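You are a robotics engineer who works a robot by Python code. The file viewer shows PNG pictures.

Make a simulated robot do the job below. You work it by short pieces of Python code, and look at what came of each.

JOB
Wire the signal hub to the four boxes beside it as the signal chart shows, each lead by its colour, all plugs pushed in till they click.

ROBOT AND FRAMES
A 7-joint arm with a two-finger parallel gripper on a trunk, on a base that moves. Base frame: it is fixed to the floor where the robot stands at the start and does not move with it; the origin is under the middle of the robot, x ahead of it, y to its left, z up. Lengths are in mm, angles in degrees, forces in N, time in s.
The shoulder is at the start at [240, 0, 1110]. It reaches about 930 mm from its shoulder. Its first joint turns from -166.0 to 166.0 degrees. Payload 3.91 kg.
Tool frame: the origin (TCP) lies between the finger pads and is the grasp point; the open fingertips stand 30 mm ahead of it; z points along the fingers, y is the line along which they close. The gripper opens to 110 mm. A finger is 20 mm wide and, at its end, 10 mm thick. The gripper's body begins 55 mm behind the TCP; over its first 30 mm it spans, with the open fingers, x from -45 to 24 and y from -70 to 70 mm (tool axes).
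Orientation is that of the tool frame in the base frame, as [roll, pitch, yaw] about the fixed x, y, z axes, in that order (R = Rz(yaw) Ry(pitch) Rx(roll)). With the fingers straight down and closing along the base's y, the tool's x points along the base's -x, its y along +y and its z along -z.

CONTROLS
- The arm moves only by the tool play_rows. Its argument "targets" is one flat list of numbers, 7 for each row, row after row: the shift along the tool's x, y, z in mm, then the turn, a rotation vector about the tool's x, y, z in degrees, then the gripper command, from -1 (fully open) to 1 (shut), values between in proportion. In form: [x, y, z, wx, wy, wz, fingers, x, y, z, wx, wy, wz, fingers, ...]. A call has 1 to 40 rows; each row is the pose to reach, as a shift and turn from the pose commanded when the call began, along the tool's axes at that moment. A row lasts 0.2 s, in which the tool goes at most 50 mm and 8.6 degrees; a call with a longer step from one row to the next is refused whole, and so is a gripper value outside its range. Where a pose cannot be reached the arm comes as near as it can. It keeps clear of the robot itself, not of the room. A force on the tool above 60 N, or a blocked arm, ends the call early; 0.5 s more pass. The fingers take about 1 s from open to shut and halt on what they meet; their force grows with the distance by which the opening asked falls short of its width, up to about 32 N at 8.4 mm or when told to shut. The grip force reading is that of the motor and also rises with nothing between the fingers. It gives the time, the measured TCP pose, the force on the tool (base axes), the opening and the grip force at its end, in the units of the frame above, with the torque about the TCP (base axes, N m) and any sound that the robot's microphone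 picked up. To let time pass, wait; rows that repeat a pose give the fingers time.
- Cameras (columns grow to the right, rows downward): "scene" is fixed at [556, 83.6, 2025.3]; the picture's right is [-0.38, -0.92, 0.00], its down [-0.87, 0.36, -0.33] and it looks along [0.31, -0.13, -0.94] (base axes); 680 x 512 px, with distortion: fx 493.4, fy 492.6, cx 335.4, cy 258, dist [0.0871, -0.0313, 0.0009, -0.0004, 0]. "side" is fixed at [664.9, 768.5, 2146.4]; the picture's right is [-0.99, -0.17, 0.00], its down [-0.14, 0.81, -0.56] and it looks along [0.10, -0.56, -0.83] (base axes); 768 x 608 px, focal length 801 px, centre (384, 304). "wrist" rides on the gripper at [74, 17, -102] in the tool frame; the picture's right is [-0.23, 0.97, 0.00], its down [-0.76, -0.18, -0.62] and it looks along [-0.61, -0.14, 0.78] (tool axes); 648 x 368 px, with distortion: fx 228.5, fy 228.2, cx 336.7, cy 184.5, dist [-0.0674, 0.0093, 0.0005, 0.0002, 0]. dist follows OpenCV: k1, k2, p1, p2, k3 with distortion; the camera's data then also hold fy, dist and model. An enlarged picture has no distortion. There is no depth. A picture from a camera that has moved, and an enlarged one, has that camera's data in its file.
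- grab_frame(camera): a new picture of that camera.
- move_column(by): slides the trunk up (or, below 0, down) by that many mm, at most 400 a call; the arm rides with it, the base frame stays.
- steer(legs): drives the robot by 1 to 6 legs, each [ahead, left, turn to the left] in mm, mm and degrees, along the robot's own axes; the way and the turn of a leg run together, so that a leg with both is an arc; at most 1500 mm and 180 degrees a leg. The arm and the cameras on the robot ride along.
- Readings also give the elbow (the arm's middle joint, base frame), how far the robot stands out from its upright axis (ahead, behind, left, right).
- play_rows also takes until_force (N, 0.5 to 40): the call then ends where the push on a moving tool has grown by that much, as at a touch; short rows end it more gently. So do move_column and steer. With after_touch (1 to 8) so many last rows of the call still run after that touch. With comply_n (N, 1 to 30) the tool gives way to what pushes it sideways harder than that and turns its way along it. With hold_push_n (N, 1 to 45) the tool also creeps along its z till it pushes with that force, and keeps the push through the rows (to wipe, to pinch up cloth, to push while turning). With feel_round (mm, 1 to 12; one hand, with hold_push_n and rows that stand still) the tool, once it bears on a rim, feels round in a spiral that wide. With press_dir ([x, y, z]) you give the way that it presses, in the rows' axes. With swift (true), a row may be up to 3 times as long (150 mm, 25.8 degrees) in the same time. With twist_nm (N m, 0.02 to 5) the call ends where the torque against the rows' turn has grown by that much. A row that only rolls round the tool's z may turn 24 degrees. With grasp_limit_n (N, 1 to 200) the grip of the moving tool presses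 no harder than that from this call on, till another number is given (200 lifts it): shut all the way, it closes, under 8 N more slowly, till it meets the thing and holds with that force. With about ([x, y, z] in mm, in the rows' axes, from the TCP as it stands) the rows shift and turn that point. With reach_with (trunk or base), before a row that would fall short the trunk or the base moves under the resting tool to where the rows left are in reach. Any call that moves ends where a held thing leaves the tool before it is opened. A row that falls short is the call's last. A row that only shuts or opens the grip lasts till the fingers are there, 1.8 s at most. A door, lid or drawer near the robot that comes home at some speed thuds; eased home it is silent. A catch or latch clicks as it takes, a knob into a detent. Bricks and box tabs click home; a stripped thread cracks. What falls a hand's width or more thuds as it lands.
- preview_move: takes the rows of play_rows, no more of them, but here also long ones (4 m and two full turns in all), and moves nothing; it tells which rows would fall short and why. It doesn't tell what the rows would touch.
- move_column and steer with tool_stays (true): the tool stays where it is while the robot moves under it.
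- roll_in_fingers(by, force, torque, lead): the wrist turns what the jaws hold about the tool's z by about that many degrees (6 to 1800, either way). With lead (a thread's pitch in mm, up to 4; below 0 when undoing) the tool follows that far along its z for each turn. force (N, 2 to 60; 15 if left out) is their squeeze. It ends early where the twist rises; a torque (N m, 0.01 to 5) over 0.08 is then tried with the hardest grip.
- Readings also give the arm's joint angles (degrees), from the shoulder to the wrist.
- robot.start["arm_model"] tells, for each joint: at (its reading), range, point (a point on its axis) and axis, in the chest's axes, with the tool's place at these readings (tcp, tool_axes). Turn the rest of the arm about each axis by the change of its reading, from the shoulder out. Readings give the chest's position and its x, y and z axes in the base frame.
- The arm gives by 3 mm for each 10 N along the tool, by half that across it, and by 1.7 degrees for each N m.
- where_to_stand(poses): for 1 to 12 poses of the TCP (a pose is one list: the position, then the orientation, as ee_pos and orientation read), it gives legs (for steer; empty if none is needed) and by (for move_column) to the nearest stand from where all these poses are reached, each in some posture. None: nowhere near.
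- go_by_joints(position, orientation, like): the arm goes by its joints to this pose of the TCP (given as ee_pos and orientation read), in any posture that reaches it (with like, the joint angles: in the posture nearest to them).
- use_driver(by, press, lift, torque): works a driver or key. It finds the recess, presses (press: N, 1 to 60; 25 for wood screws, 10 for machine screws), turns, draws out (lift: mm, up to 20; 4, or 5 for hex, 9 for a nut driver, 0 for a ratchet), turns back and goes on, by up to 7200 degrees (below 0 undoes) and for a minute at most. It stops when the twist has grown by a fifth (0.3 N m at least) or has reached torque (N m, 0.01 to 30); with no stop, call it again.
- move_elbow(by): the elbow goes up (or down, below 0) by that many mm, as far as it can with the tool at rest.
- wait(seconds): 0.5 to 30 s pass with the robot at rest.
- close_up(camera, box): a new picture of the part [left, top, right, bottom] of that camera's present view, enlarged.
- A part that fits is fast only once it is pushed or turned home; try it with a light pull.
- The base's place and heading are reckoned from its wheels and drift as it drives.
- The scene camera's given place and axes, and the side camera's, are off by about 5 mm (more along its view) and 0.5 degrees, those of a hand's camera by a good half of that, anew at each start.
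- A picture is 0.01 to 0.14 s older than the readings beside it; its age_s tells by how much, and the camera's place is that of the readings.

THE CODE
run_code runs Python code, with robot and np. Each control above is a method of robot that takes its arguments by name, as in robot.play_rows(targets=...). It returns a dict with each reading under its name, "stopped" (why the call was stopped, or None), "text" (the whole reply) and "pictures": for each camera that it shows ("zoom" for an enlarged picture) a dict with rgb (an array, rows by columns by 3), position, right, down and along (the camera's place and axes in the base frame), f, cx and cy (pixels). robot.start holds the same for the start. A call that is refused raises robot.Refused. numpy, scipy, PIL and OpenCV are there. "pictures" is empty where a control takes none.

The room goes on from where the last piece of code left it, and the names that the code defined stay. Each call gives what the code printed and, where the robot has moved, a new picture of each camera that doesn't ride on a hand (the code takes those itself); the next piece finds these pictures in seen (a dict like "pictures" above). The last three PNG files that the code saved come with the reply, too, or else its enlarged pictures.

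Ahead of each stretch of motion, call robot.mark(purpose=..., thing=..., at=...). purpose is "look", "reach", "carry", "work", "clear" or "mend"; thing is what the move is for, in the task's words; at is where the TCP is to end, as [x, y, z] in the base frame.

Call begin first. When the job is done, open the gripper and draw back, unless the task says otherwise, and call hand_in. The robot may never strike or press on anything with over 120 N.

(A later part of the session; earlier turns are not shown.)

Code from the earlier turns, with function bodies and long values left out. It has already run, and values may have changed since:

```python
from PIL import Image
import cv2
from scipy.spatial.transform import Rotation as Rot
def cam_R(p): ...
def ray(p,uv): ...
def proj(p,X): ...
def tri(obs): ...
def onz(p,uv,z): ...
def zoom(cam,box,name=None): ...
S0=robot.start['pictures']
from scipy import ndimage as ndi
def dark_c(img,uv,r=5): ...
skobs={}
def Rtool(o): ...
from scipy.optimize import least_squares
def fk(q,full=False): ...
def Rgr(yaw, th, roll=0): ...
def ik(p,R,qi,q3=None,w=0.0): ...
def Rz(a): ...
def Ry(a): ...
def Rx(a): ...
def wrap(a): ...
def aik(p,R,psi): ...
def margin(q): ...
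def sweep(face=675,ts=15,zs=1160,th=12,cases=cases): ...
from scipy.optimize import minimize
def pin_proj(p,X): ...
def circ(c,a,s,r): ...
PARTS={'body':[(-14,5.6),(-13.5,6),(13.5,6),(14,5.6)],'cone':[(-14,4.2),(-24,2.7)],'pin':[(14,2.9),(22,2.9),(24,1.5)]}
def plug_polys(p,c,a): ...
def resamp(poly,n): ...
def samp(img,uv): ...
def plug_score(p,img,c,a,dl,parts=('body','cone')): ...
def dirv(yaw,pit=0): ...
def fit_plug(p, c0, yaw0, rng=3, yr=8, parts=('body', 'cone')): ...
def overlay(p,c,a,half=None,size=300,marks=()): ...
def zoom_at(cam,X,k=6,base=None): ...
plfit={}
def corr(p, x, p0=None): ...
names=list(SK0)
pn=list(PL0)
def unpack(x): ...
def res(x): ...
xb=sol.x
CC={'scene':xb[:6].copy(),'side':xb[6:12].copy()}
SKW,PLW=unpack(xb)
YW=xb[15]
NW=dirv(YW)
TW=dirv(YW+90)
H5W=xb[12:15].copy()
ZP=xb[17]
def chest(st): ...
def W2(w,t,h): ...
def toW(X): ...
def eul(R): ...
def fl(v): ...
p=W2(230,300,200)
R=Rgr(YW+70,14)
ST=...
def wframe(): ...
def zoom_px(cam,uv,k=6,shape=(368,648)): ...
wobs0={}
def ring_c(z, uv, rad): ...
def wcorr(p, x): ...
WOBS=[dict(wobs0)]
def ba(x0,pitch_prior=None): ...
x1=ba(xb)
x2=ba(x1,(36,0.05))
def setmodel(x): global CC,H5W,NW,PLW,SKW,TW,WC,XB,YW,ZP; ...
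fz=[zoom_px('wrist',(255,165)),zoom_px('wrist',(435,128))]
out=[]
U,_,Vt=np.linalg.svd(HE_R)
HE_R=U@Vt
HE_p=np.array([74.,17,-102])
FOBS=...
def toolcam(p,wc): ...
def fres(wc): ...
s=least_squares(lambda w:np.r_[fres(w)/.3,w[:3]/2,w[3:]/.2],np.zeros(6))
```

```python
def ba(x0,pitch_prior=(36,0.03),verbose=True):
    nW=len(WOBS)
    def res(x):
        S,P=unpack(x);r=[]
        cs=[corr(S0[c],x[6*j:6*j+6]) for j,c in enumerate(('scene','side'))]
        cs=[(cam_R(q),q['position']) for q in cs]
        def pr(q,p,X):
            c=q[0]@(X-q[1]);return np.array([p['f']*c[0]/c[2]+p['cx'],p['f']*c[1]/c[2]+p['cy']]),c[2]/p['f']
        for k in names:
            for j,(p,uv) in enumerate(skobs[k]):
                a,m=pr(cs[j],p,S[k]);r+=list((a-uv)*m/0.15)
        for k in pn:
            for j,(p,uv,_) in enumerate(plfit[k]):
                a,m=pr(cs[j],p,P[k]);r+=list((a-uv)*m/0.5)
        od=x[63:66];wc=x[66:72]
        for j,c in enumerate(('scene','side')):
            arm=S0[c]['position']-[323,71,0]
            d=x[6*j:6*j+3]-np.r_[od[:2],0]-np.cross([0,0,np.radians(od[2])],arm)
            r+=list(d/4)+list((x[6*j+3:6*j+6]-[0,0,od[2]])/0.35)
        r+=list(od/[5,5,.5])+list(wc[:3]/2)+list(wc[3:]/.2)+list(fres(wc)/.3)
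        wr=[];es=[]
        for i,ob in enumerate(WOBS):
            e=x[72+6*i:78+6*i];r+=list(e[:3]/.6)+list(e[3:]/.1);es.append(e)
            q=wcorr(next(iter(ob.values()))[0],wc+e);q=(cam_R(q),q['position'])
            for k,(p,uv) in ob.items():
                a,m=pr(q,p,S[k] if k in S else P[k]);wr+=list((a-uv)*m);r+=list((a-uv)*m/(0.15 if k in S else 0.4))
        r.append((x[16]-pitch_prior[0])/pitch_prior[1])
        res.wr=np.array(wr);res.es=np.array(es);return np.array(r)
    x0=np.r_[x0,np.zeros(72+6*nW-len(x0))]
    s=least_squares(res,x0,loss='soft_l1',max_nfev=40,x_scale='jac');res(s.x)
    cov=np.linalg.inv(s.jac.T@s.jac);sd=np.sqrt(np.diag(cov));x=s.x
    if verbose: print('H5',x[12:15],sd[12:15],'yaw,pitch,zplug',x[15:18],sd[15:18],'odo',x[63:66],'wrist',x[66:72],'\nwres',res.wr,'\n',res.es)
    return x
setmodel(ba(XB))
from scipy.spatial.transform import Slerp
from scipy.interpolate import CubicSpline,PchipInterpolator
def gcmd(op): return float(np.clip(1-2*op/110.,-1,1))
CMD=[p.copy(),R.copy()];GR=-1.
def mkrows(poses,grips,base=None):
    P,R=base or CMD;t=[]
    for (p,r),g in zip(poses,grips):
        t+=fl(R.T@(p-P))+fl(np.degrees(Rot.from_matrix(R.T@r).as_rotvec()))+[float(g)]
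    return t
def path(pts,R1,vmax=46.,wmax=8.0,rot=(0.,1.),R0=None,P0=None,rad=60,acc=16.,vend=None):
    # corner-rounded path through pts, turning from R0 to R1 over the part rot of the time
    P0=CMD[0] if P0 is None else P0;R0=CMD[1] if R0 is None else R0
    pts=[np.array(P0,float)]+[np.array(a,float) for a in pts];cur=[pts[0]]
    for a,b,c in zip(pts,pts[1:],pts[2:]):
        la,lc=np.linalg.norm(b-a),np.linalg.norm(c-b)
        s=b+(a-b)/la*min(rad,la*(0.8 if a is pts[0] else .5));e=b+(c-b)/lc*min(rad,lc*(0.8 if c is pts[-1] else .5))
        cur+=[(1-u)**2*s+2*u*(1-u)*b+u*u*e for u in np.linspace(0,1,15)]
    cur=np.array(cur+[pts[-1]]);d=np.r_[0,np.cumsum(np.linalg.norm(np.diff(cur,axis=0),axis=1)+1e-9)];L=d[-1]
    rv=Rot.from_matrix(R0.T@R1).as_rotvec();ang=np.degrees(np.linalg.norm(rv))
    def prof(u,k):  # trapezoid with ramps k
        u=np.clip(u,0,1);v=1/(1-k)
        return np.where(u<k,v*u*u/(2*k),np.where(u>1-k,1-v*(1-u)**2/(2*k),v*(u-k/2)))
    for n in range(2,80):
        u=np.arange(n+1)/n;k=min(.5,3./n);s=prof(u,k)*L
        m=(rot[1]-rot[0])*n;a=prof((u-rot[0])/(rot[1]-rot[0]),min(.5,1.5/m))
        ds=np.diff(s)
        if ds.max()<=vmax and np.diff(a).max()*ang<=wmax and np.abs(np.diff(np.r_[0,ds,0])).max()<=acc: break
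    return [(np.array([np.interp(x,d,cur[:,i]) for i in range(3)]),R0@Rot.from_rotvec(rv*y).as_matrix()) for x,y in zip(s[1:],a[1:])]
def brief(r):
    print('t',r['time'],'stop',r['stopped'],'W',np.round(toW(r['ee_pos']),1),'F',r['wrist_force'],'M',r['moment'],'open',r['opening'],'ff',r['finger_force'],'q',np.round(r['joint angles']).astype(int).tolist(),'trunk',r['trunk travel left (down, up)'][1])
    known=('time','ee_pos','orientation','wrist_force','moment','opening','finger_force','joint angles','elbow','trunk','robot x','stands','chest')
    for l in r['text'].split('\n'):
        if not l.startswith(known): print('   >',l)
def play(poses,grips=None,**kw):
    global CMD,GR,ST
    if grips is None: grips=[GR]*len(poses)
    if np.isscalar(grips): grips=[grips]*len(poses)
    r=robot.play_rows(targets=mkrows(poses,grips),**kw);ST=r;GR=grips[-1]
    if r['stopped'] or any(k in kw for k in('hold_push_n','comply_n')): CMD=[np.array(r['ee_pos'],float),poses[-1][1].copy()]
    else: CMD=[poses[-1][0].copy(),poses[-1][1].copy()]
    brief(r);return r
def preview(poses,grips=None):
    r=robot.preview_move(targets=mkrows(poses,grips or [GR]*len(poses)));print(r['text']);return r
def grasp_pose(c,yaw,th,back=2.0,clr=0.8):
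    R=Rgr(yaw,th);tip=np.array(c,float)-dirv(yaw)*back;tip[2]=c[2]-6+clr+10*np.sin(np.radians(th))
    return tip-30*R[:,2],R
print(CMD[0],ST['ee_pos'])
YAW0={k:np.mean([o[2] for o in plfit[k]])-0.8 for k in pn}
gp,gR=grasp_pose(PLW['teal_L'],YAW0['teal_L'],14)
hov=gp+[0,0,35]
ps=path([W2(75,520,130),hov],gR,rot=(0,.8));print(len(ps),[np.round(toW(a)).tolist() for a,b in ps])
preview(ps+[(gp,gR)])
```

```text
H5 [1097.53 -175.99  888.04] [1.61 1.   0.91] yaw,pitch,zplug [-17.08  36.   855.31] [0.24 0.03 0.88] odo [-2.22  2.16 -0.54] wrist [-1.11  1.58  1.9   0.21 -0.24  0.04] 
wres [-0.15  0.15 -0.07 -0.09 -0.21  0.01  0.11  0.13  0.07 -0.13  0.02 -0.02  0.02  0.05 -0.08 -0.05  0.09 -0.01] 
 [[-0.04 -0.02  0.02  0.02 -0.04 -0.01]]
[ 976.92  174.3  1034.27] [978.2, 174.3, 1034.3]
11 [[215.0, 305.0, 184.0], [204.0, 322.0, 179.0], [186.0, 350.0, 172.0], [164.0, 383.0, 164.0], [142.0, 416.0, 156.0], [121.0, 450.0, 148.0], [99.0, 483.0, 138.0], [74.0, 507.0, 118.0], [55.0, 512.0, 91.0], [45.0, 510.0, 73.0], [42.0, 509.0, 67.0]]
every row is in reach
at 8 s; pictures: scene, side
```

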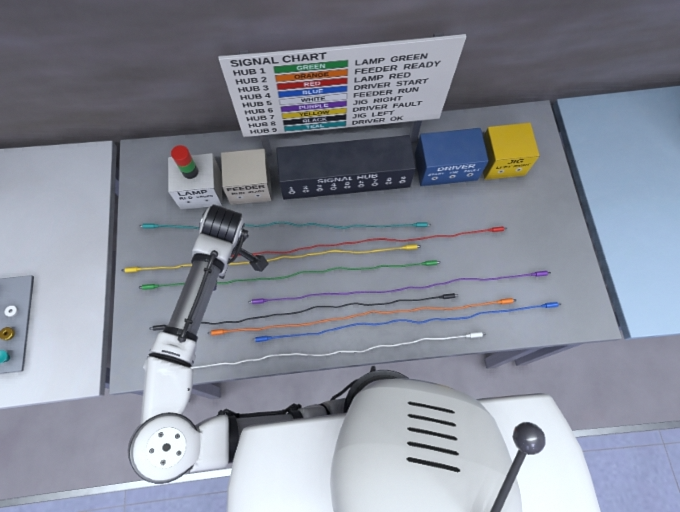

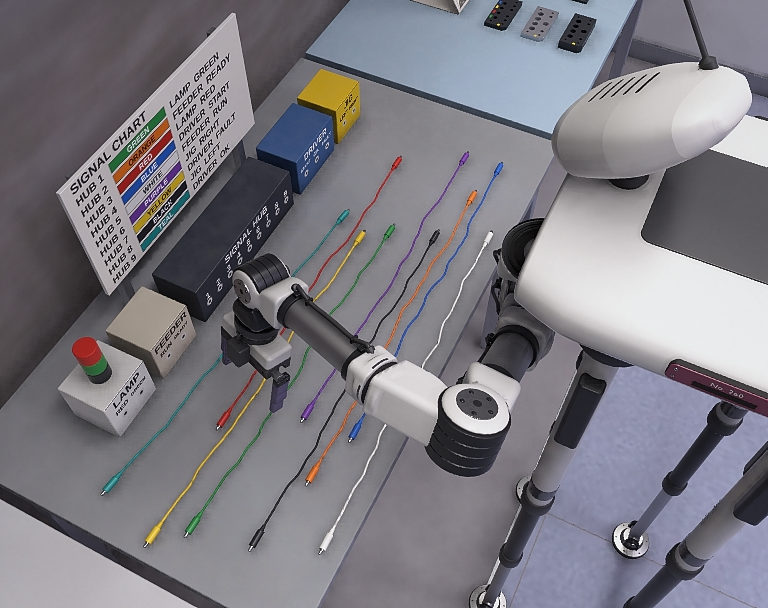

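```python
OPEN=28
robot.mark(purpose='reach',thing='teal lead, left plug',at=fl(gp))
r=play(ps,gcmd(OPEN))
def campose():
    # tool pose that goes with the wrist camera's given place
    wf=robot.grab_frame(camera='wrist')['pictures']['wrist']
    U,_,Vt=np.linalg.svd(cam_R(wf));R=(U@Vt).T@HE_R
    return wf,wf['position']-R@HE_p,R
def posecheck():
    wf,P,R=campose()
    print('cam-tool minus CMD',P-CMD[0],np.degrees(Rot.from_matrix(R@CMD[1].T).as_rotvec()),'| reading minus CMD',np.array(ST['ee_pos'])-CMD[0],np.degrees(Rot.from_matrix(Rtool(ST['orientation'])@CMD[1].T).as_rotvec()))
    return wf,P,R
wf,P,R=posecheck()
wfc=wcorr(wf,WC)
z=zoom_at('wrist',PLW['teal_L'],3,wfc);zc=wcorr(z,WC)
c1,y1,s=fit_plug(zc,PLW['teal_L'],YAW0['teal_L'],yr=4);print(c1-PLW['teal_L'],y1,YAW0['teal_L'])
Image.fromarray(overlay(zc,c1,dirv(y1),size=600)).save('o.png')
Image.fromarray(cv2.resize(wf['rgb'],None,fx=2,fy=2,interpolation=cv2.INTER_CUBIC)).save('w.png')
```

```text
t 10.6 stop None W [ 43.5 508.4  65.5] F [0.2, 0.2, -0.9] M [-0.01, -0.02, 0.01] open 27.7 ff 0.1 q [-63, 93, 97, 45, -84, -82, -67] trunk 57.0
   > joints allow a turn about the tool's z of: [240.0, -100.0]
cam-tool minus CMD [-1.59 -0.09 -0.19] [ 0.17  0.03 -0.11] | reading minus CMD [-1.5  -0.02 -1.84] [-0.05  0.13 -0.21]
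[-0.42 -0.58  0.  ] 67.01663424204192 67.03412738145718
at 11 s; pictures: scene, side, o.png, w.png
```

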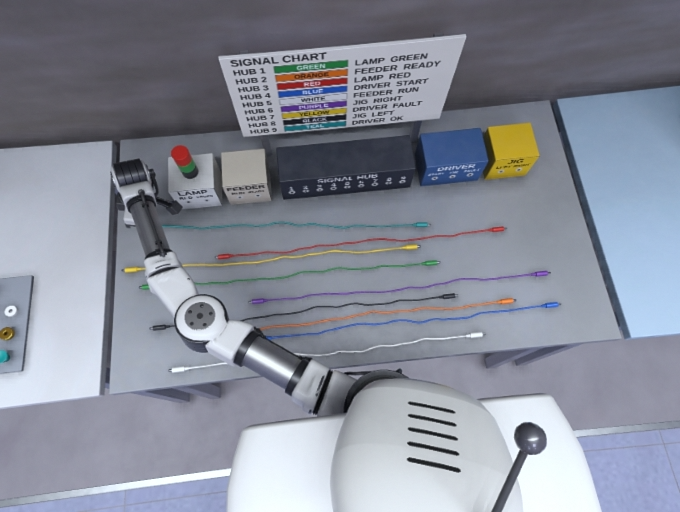

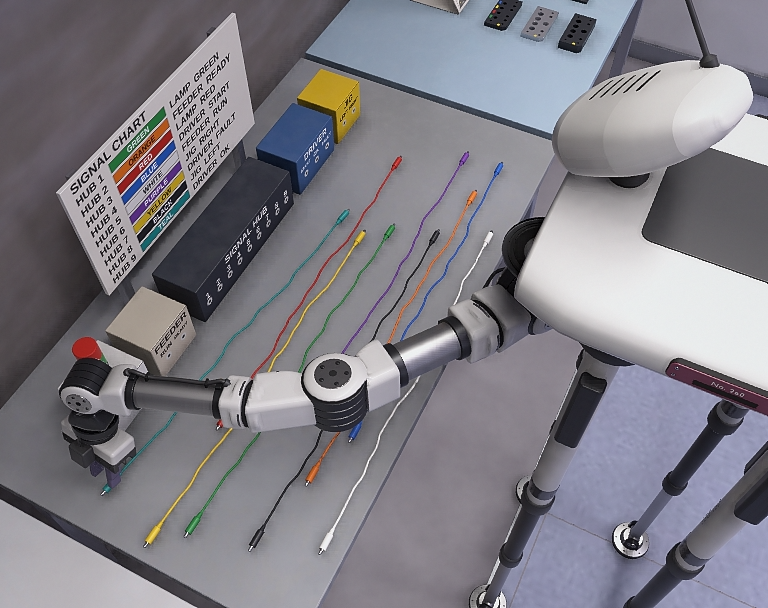

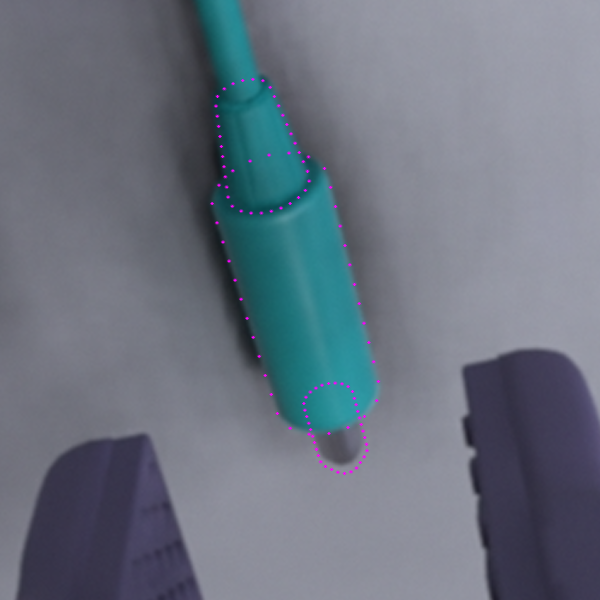

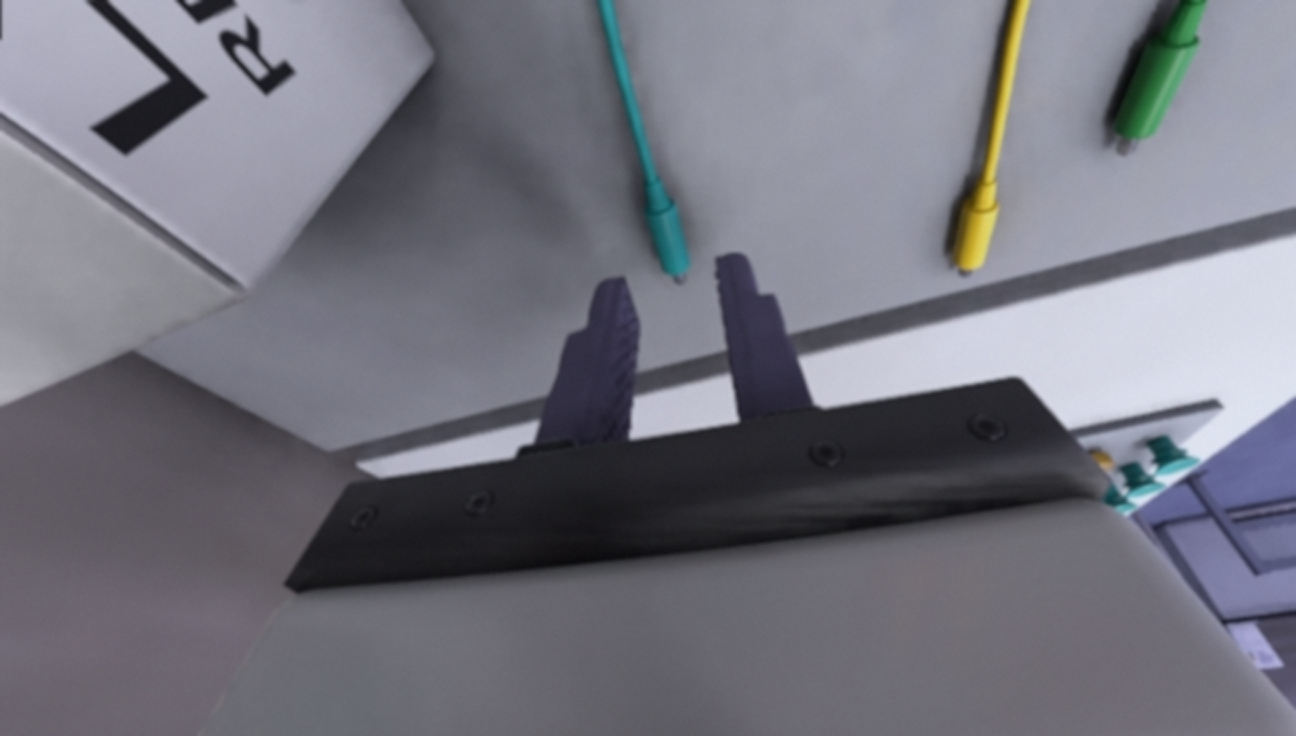

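```python
PARTS['pin']=[(14,2.7),(21.5,2.7),(23.2,1.4)]
def wplug(k,wfc,k_zoom=3,c0=None,yaw0=None,rng=3,yr=4):
    c0=PLW[k] if c0 is None else c0;yaw0=YAW0[k] if yaw0 is None else yaw0
    z=zoom_at('wrist',c0,k_zoom,wfc);zc=wcorr(z,WC)
    c1,y1,s=fit_plug(zc,c0,yaw0,rng=rng,yr=yr);print(k,'shift',c1-c0,'yaw',round(y1,1),round(yaw0,1),'score',round(s))
    return z,pin_proj(zc,c1[None])[0],c1,y1,overlay(zc,c1,dirv(y1),size=300)
ob={};tiles=[]
for k in('teal_L','yellow_L','green_L'):
    z,uv,c1,y1,t=wplug(k,wfc);ob[k]=(z,uv);tiles.append(t)
WOBS.append(ob);setmodel(ba(XB))
zf=zoom_px('wrist',(338,138));q=toolcam(zf,WC)
im=(255*(zf['rgb']/255.)**0.6).astype(np.uint8)
for X in [(10,-13.85,30),(-10,-13.85,30),(10,13.85,30),(-10,13.85,30)]:
    cv2.drawMarker(im,tuple(np.round(pin_proj(q,np.array([X],float))[0]).astype(int)),(0,255,0),cv2.MARKER_CROSS,8,1)
Image.fromarray(im).save('f.png');Image.fromarray(np.hstack(tiles)).save('o.png')
```

```text
teal_L shift [-0.42 -0.58  0.  ] yaw 67.1 67.0 score 599
yellow_L shift [-0.16 -0.86  0.  ] yaw 71.7 71.1 score 736
green_L shift [ 0.05 -0.41  0.  ] yaw 71.9 71.5 score 661
H5 [1097.33 -176.12  887.89] [1.4  0.73 0.81] yaw,pitch,zplug [-17.09  36.   855.13] [0.17 0.03 0.76] odo [-2.27  2.22 -0.54] wrist [-1.11  1.59  1.9   0.21 -0.24  0.04] 
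wres [-0.15  0.15 -0.06 -0.1  -0.2  -0.02  0.12  0.16  0.06 -0.14  0.   -0.04  0.02  0.04 -0.08 -0.06  0.09 -0.    0.01  0.05 -0.01  0.11 -0.01 -0.09] 
 [[-0.05 -0.17  0.01  0.   -0.03 -0.01]
 [-0.01  0.16 -0.    0.02 -0.    0.  ]]
at 11 s; pictures: f.png, o.png
```

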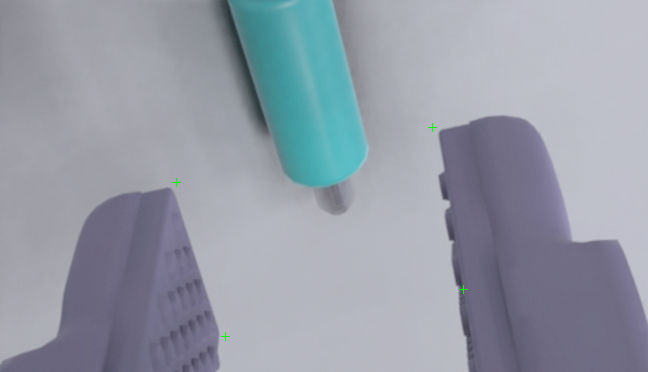

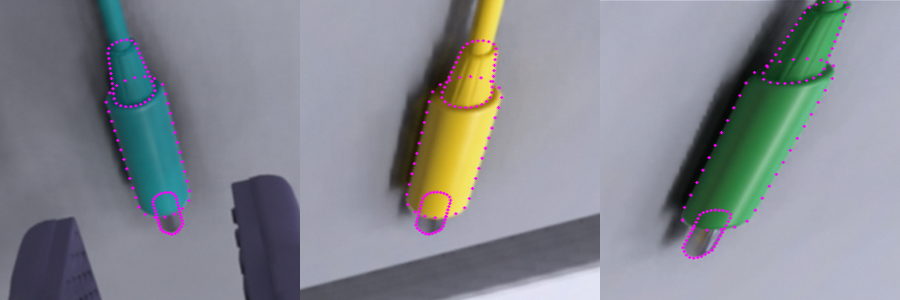

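```python
FOBS=[(fz[0],(324.5,103),(10,-55.4,30)),(fz[0],(395,236.5),(-10,-55.4,30)),(fz[1],(248.5,116.5),(10,55.4,30)),(fz[1],(246,276.5),(-10,55.4,30)),
      (zf,(172.5,186),(10,-14.4,30)),(zf,(220.5,340),(-10,-14.4,30)),(zf,(438.5,129),(10,14.4,30))]
setmodel(ba(XB));print(fres(WC))
wf,P,R=campose()
CMD=[P.copy(),CMD[1]]   # from here on the commanded pose is reckoned in the camera's terms
gp,gR=grasp_pose(PLW['teal_L'],YAW0['teal_L'],14,clr=0)
ps=path([gp+[0,0,4]],gR,acc=8)
r=play(ps)
r=play([(gp+[0,0,d],gR) for d in(2.5,1.5,.5,-.3,-1.1,-1.9,-2.7)],until_force=2.5)
wf,P,R=campose();print('tool-gp',P-gp,np.array(r['ee_pos'])-gp)
```

```text
H5 [1096.68 -176.91  888.78] [1.34 0.7  0.78] yaw,pitch,zplug [-17.08  36.   855.96] [0.16 0.03 0.72] odo [-2.74  1.81 -0.54] wrist [-1.13  1.66  0.56  0.2  -0.24  0.05] 
wres [-0.17  0.14 -0.06 -0.1  -0.21 -0.02  0.12  0.16  0.06 -0.14  0.01 -0.04  0.02  0.04 -0.08 -0.06  0.08  0.    0.03  0.04  0.    0.11 -0.01 -0.08] 
 [[-0.11 -0.17  0.04  0.01 -0.02 -0.01]
 [ 0.05  0.16 -0.    0.02 -0.01 -0.  ]]
[-0.08  0.01  0.16  0.56 -0.03 -0.27  0.03  0.42 -0.03 -0.07  0.15 -0.32 -0.23 -0.  ]
t 11.7 stop None W [ 38.9 508.   36.6] F [-0.2, -0.2, -0.3] M [-0.02, 0.01, -0.01] open 27.7 ff 0.2 q [-62, 91, 97, 45, -83, -80, -68] trunk 57.0
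   > joints allow a turn about the tool's z of: [240.0, -100.0]
t 13.8 stop stopped in row 7: the force on the tool changed by as much as was asked; the commanded pose now lies on the row's line, as far along as the tool got W [ 39.6 509.2  32.3] F [0.2, -0.7, 0.0] M [0.03, -0.01, -0.04] open 27.7 ff 0.1 q [-62, 90, 97, 44, -82, -80, -67] trunk 55.0
   > joints allow a turn about the tool's z of: [240.0, -100.0]
   > stopped in row 7: the force on the tool changed by as much as was asked; the commanded pose now lies on the row's line, as far along as the tool got
tool-gp [1.27 1.59 1.92] [ 2.38 -0.3   0.81]
at 14 s; pictures: scene, side
```

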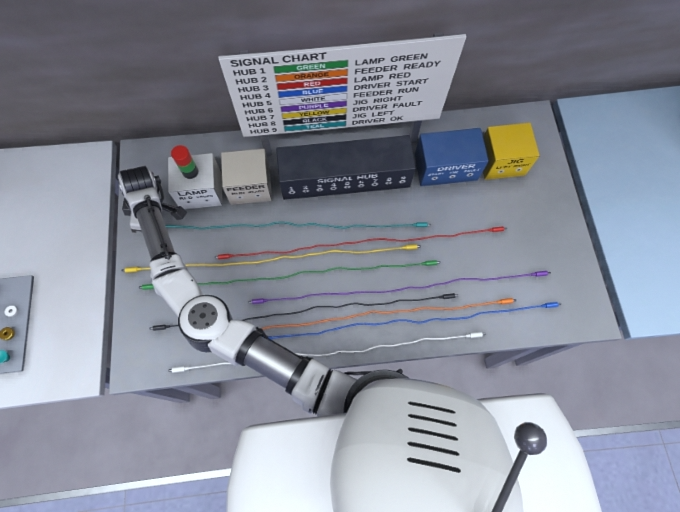

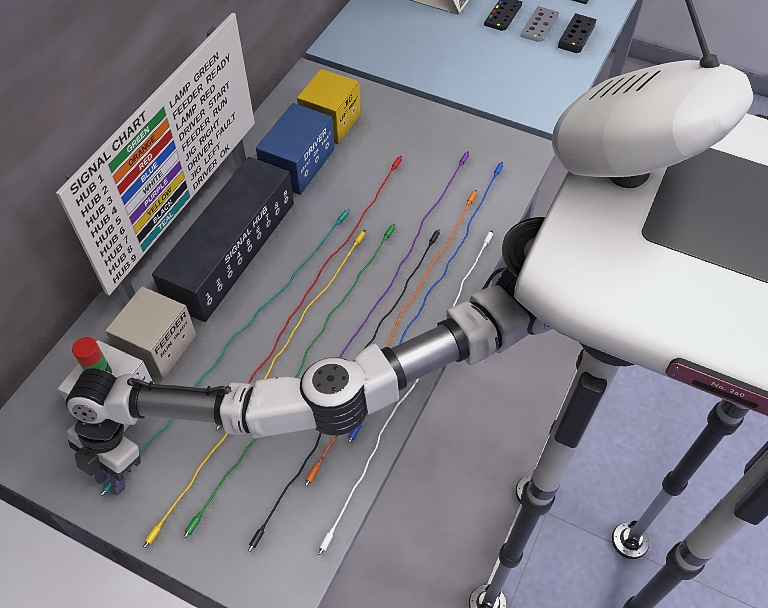

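```python
wfc=wcorr(wf,WC)
z,uv,c1,y1,t=wplug('teal_L',wfc)
print('plug in tool',(c1-P)@R, 'axis',dirv(y1)@R)
zc=wcorr(z,WC);Image.fromarray(overlay(zc,c1,dirv(y1),size=700,half=40)).save('o.png')
zs=zoom_at('side',PLW['teal_L']+[0,0,20],6,corr(S0['side'],CC['side']));Image.fromarray(zs['rgb']).save('s.png')
```

```text
teal_L shift [0.1  1.49 0.  ] yaw 67.1 67.0 score 616
plug in tool [-1.78  1.06 28.75] axis [-0.97  0.01  0.24]
at 14 s; pictures: o.png, s.png
```

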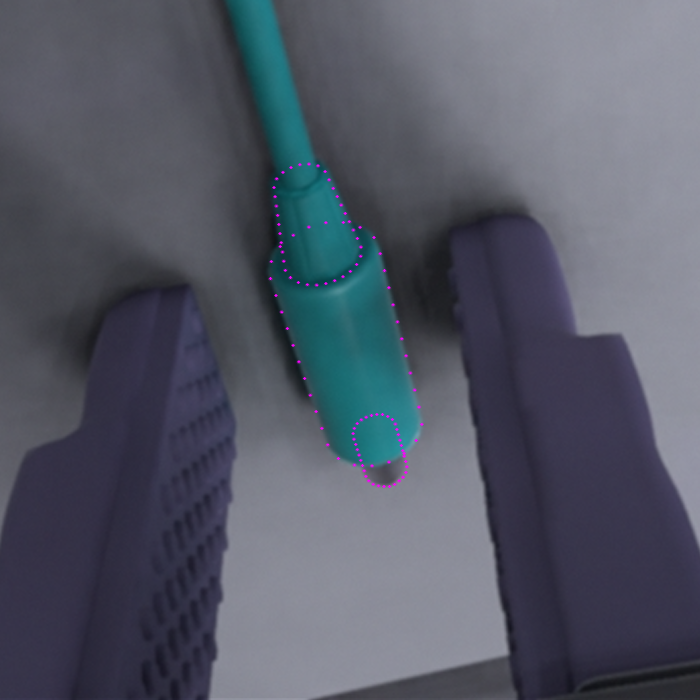

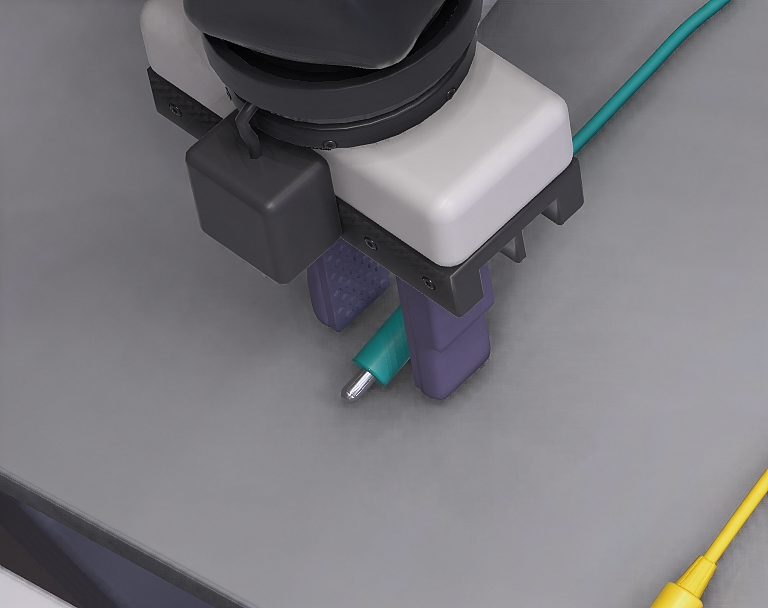

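```python
CMD=[gp+[0,0,0.8],gR]
r=play([(CMD[0],CMD[1])],1.0)
def inhand_pic(k=3): return zoom_px('wrist',(338,150),k)
z=inhand_pic(4);Image.fromarray(cv2.resize(z['rgb'],None,fx=2,fy=2,interpolation=cv2.INTER_CUBIC)).save('o.png')
zs=zoom_at('side',PLW['teal_L']+[0,0,20],6,corr(S0['side'],CC['side']));Image.fromarray(zs['rgb']).save('s.png')
```

```text
t 14.5 stop None W [ 41.4 509.8  31.2] F [-0.6, 0.1, 1.1] M [-0.03, -0.05, 0.01] open 10.4 ff 32.0 q [-62, 90, 97, 44, -82, -80, -68] trunk 55.0
   > mean force: [-0.18, -0.29, 0.07]
   > joints allow a turn about the tool's z of: [240.0, -100.0]
at 15 s; pictures: scene, side, o.png, s.png
```

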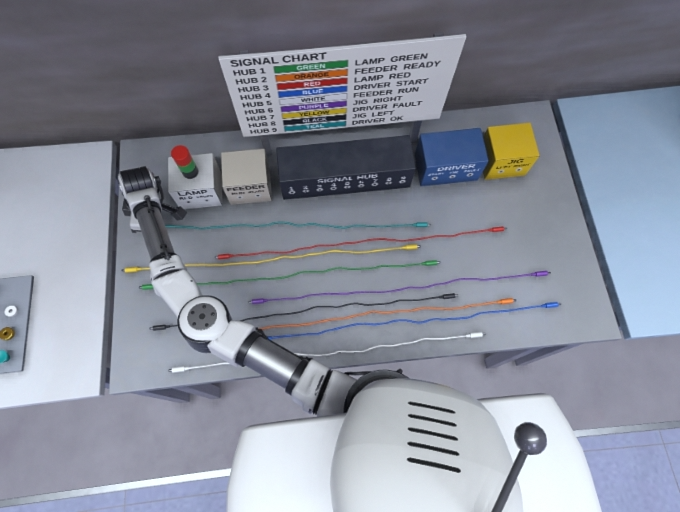

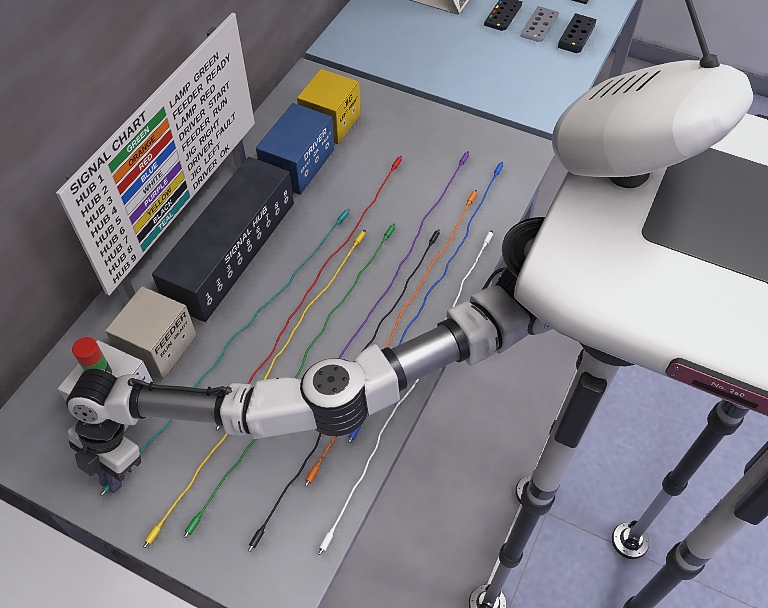

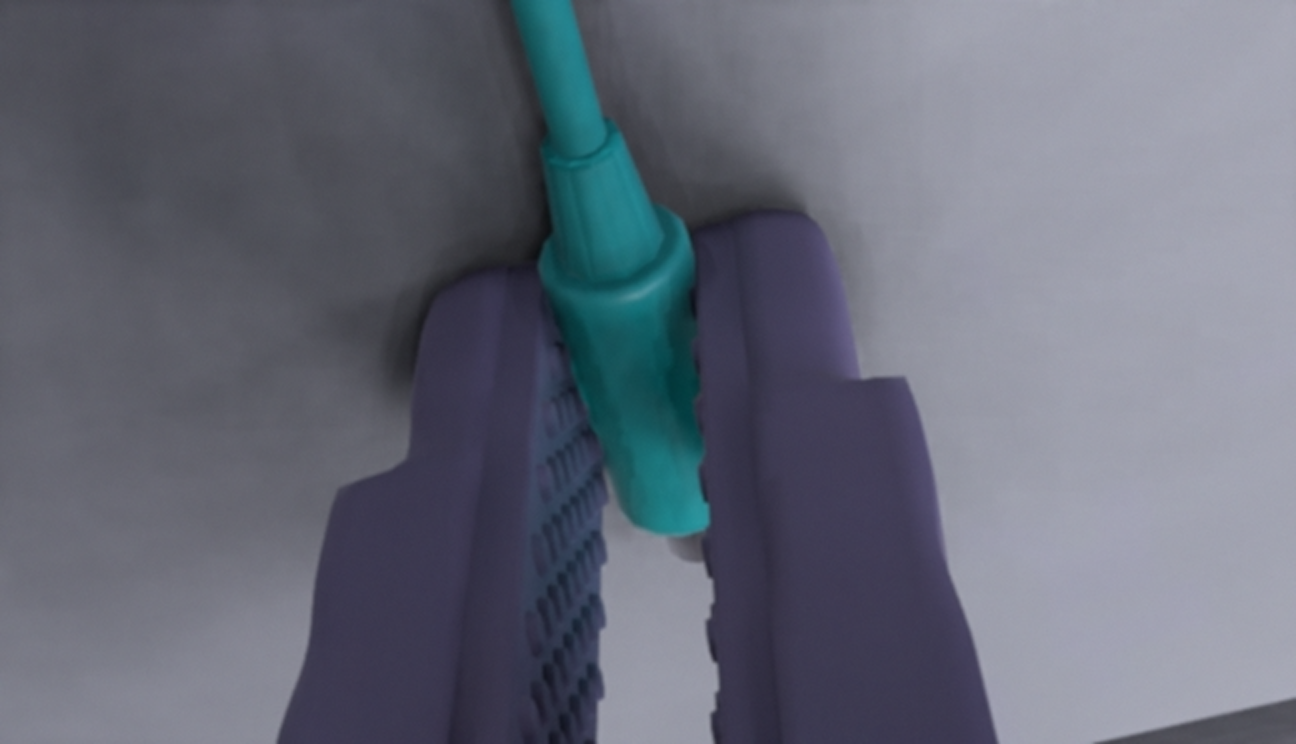

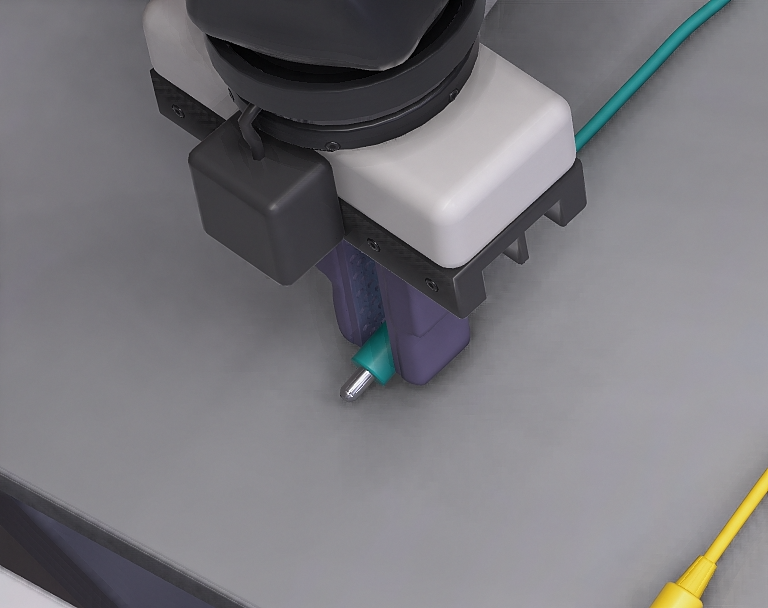

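```python
def fit_inhand(z,th,clr=0.4,x0=None,freepitch=False):
    # plug pose in the tool frame; its axis is taken to lie 6-clr over the lowest finger corner
    q=toolcam(z,WC);s_,c_=np.sin(np.radians(th)),np.cos(np.radians(th))
    ax=np.array([-c_,0,s_]);upv=np.array([-s_,0,-c_]);base=np.array([0,0,30.])+upv*(6-clr-10*s_)
    mmpx=150/z['f'];im=z['rgb'].astype(np.float32)
    def pose(x):
        a=np.radians(x[3]*3) if freepitch else 0.
        v=ax*np.cos(a)+upv*np.sin(a)+np.array([0,np.radians(x[2]*3),0]);return base+ax*x[0]+np.array([0,x[1],0]),v/np.linalg.norm(v)
    x=np.array([2.,0,0,0]) if x0 is None else np.array(x0,float)
    for j,sg in enumerate((0.8,0.35,0.15)):
        s=max(sg/mmpx,.7);img=cv2.GaussianBlur(im,(0,0),s)
        f=lambda x:-plug_score(q,img,*pose(x),s)+8*x[1]**2+8*x[2]**2+1*x[3]**2
        if j==0: x=min([x+[d,0,0,0] for d in np.arange(-4,4.1,1)],key=f)
        x=minimize(f,x,method='Nelder-Mead',options=dict(initial_simplex=np.vstack([x,x+np.eye(4)*sg]),xatol=.02,fatol=.01)).x
    c,a=pose(x);print('in hand',c,a,'x',x)
    return c,a,x,overlay(q,c,a,size=500,half=30)
TH=14;zref=z
hc,ha,hx,t=fit_inhand(z,TH);Image.fromarray(t).save('o.png')
def ins_pose(sock,gap,th,hc):
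    # gap: from the body's front to the panel
    R=Rgr(YW,th);return SKW[sock]-NW*(14+gap)-R@hc,R
pp,pR=ins_pose('H9',17,TH,hc)
ps=path([W2(60,500,95),W2(95,380,115),W2(80,-70,100),pp],pR,rot=(.08,.7),vmax=44)
print(len(ps),[np.round(toW(a)).tolist() for a,b in ps]);preview(ps)
```

```text
in hand [-0.57  0.11 26.86] [-0.97  0.01  0.24] x [-0.2   0.11  0.14  0.02]
20 [[44.0, 508.0, 39.0], [50.0, 504.0, 59.0], [61.0, 486.0, 86.0], [75.0, 450.0, 103.0], [85.0, 410.0, 109.0], [92.0, 368.0, 113.0], [93.0, 326.0, 113.0], [92.0, 284.0, 112.0], [90.0, 242.0, 110.0], [89.0, 200.0, 109.0], [88.0, 157.0, 108.0], [86.0, 115.0, 106.0], [85.0, 73.0, 105.0], [83.0, 31.0, 103.0], [82.0, -11.0, 102.0], [77.0, -53.0, 98.0], [65.0, -92.0, 88.0], [51.0, -121.0, 76.0], [41.0, -138.0, 67.0], [38.0, -144.0, 65.0]]
every row is in reach
at 15 s; pictures: scene, side, o.png
```

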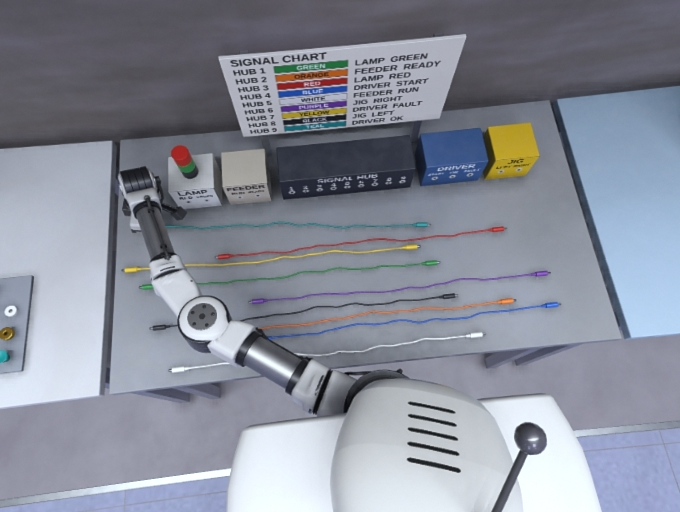

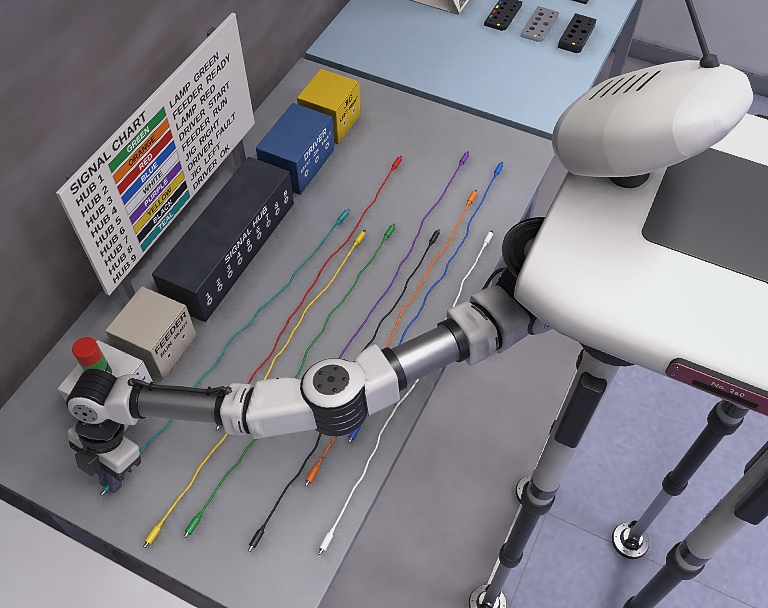

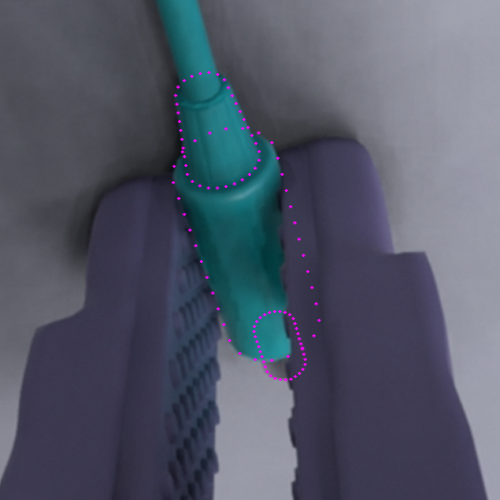

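```python
robot.mark(purpose='carry',thing='teal lead to HUB 9',at=fl(pp))
r=play(ps,1.0)
wf,P,R=posecheck();wfc=wcorr(wf,WC)
im=cv2.resize(wf['rgb'],None,fx=2,fy=2,interpolation=cv2.INTER_CUBIC)
for k,X in SKW.items():
    uv=proj(wfc,X)*2+.5
    if 0<uv[0]<1296 and 0<uv[1]<736 and abs((X-P)@TW)<250: cv2.drawMarker(im,tuple(uv.astype(int)),(255,0,255),cv2.MARKER_CROSS,10,1)
Image.fromarray(im).save('w.png')
z=inhand_pic(4);Image.fromarray(cv2.resize(z['rgb'],None,fx=1.5,fy=1.5,interpolation=cv2.INTER_CUBIC)).save('o.png')
```

```text
t 18.9 stop None W [  39.5 -143.5   61.6] F [-0.2, -0.5, 0.3] M [-0.05, -0.01, 0.01] open 10.4 ff 32.1 q [-33, 95, 94, 102, -81, -80, -70] trunk 55.0
   > joints allow a turn about the tool's z of: [240.0, -100.0]
cam-tool minus CMD [-0.31 -0.79 -1.41] [ 0.05 -0.   -0.09] | reading minus CMD [-1.17  0.98 -3.1 ] [ 0.12  0.07 -0.09]
at 19 s; pictures: scene, side, w.png, o.png
```

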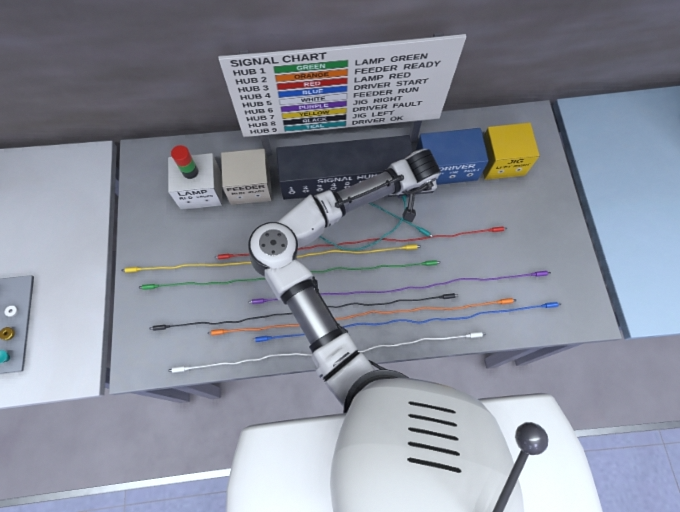

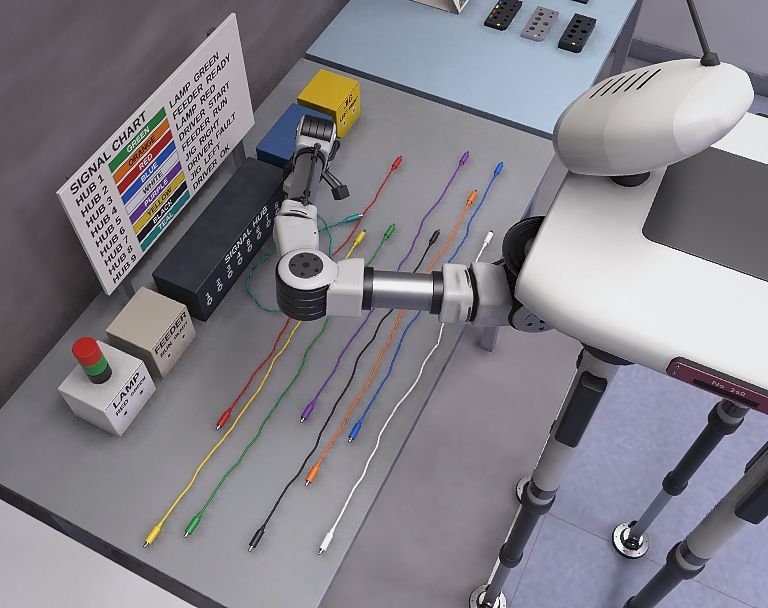

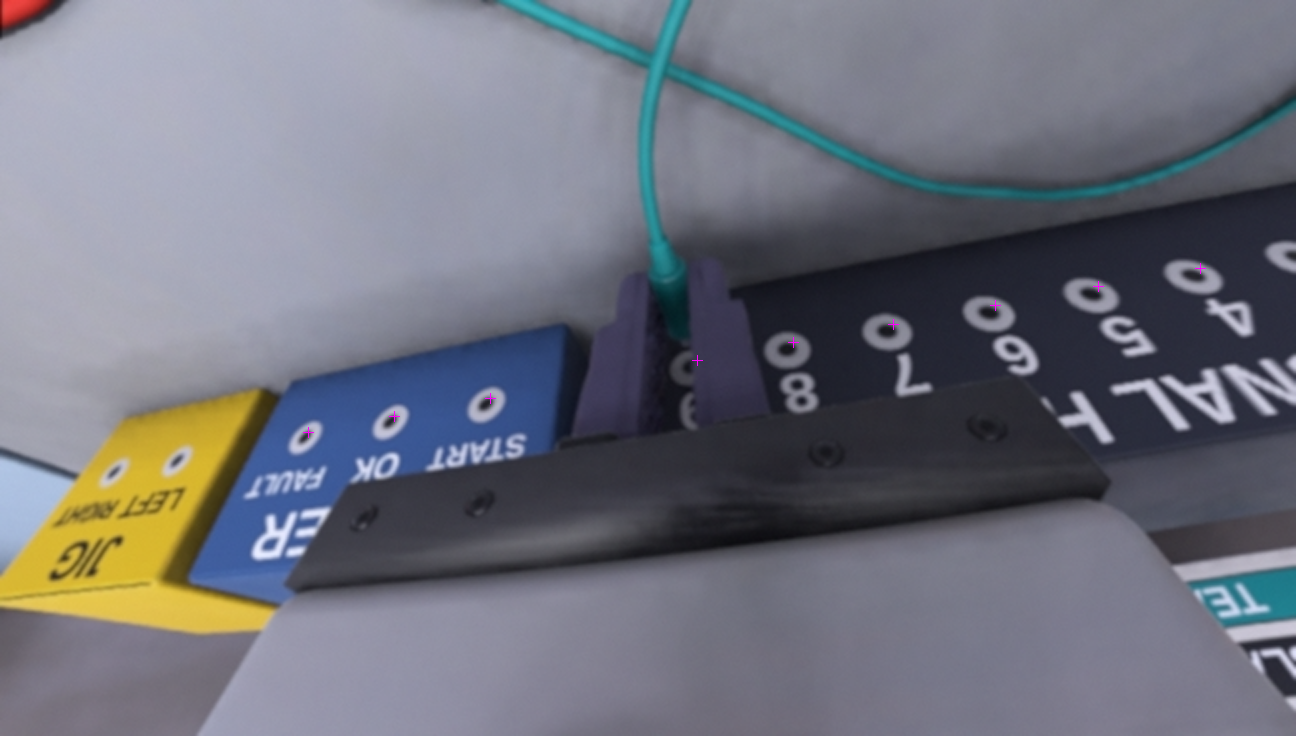

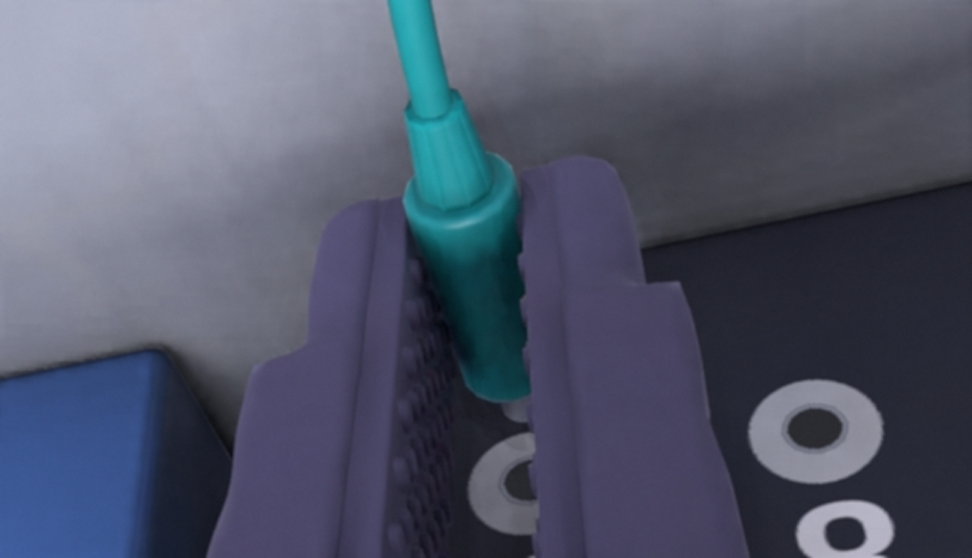

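```python
DONE={}
def rect_face(zc,X,half=13,res=8):
    g=np.arange(-half*res,half*res+1)/res;a,b=np.meshgrid(g,g)
    pts=X-a.reshape(-1,1)*TW-b.reshape(-1,1)*np.array([0,0,1.])
    uv=pin_proj(zc,pts).astype(np.float32)
    return cv2.remap(zc['rgb'],uv[:,0].reshape(a.shape),uv[:,1].reshape(a.shape),cv2.INTER_LINEAR),g
def fit_ring(zc,X,rng=5.):
    im,g=rect_face(zc,X,half=16);res=8;I=cv2.GaussianBlur(im.astype(np.float32),(0,0),1.3);G=I.mean(2)
    a=np.linspace(0,2*np.pi,60,endpoint=False);c,s=np.cos(a),np.sin(a);o=16*res
    def at(A,x,r): return ndi.map_coordinates(A,[o+res*(x[1]+r*s),o+res*(x[0]+r*c)],order=1,mode='nearest')
    coarse=lambda x:-(np.median(at(G,x,5.3))+at(G,x,5.3).mean()-at(G,x,1.8).mean()-at(G,x,0.8).mean())
    x=min([np.array([i,j]) for i in np.arange(-rng,rng+.1,.5) for j in np.arange(-rng,rng+.1,.5)],key=coarse)
    # inner edge by radial gradients, then a circle fit
    rr=np.arange(1.5,4.6,.05)
    for it in range(3):
        Pf=np.array([at(G,x,r) for r in rr]);d=np.gradient(Pf,axis=0);i=d.argmax(0);w=d.max(0)
        pts=x+np.c_[rr[i]*c,rr[i]*s]
        f=least_squares(lambda y:np.linalg.norm(pts-y[:2],axis=1)-y[2],np.r_[x,3.],loss='cauchy',f_scale=.1);x=f.x[:2]
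    good=np.mean(np.abs(f.fun)<.15)
    t=im.copy();cv2.circle(t,tuple(np.round((o+res*x)*8).astype(int)),int(f.x[2]*res*8),(0,255,0),1,cv2.LINE_AA,3)
    return X-x[0]*TW-x[1]*np.array([0,0,1.]),f.x[2],good,-coarse(x)/2,cv2.resize(t,(160,160),interpolation=cv2.INTER_AREA)
def see_sockets(wf,sock,span=240,save='k.png'):
    wfc=wcorr(wf,WC);ob={};tiles=[];txt=[]
    for k,X in SKW.items():
        d=(X-SKW[sock])@TW
        if k==sock or k in DONE or abs(d)>span: continue
        uv=proj(wfc,X)
        if not(25<uv[0]<623 and 15<uv[1]<350): continue
        z=zoom_px('wrist',uv,5);zc=wcorr(z,WC);Y,rad,good,con,t=fit_ring(zc,X)
        ok=good>.7 and 2.5<rad<3.7 and con>25
        cv2.putText(t,k+('' if ok else ' X'),(3,14),0,.5,(255,0,255),1);tiles.append(t);txt.append(f'{k}:{(Y-X)@TW:.1f},{(Y-X)[2]:.1f} r{rad:.2f} g{good:.2f}'+('' if ok else ' X'))
        if ok: ob[k]=(z,pin_proj(zc,Y[None])[0])
    print(' | '.join(txt));see_sockets.tiles=tiles
    if save and tiles: Image.fromarray(np.hstack(tiles)).save(save)
    return ob
def local_tool(wf,ob):
    # true tool pose in the bench model, from the sockets seen
    def res(e):
        q=wcorr(wf,WC+e);M=cam_R(q);r=[]
        for k,(p,uv) in ob.items():
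            c=M@(SKW[k]-q['position']);sg=0.12*(1+(abs((SKW[k]-q['position'])@TW)/120)**2)
            r+=list((np.array([p['f']*c[0]/c[2]+p['cx'],p['f']*c[1]/c[2]+p['cy']])-uv)*c[2]/p['f']/sg)
        return np.r_[r,e[:3]/1.5,e[3:]/.15]
    s=least_squares(res,np.zeros(6),loss='soft_l1');q=wcorr(wf,WC+s.x);tc=toolcam(wf,WC)
    R=cam_R(q).T@cam_R(tc);P=q['position']-R@tc['position']
    print('local e',s.x,'res',np.round(s.fun[:-6],1))
    return P,R
ob=see_sockets(wf,'H9',320)
Pt,Rt=local_tool(wf,ob)
tip=Pt+Rt@(hc+ha*23.2);print('tip rel socket (w,t,h)',toW(tip)-toW(SKW['H9']),'axis',Rt@ha@NW,Rt@ha@TW,(Rt@ha)[2],'true-CMD',Pt-CMD[0])
```

```text
H4:-4.4,2.8 r3.16 g1.00 | H5:-4.0,2.7 r3.17 g1.00 | H6:-3.7,2.8 r3.17 g1.00 | H7:-3.2,2.8 r3.17 g1.00 | H8:-2.8,2.8 r3.17 g1.00 | DS:-1.2,2.7 r3.14 g1.00 | DOK:-0.8,2.7 r3.13 g1.00 | DF:-0.3,2.7 r3.13 g1.00 | JL:0.8,2.7 r3.15 g0.98 | JR:1.3,2.7 r3.16 g1.00
local e [ 2.18 -2.46 -0.68 -0.03  0.02  0.03] res [-0.2  0.1 -0.1  0.2  0.1 -0.1  0.1 -0.1  0.2 -0.2 -0.4  0.2  0.1  0.   0.2 -0.   0.  -0.  -0.   0. ]
tip rel socket (w,t,h) [ 9.42  1.93 -2.88] axis 0.9999823253480193 0.005892918816313662 -0.0007889863067242626 true-CMD [-1.    2.18 -2.86]
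at 19 s; pictures: k.png
```

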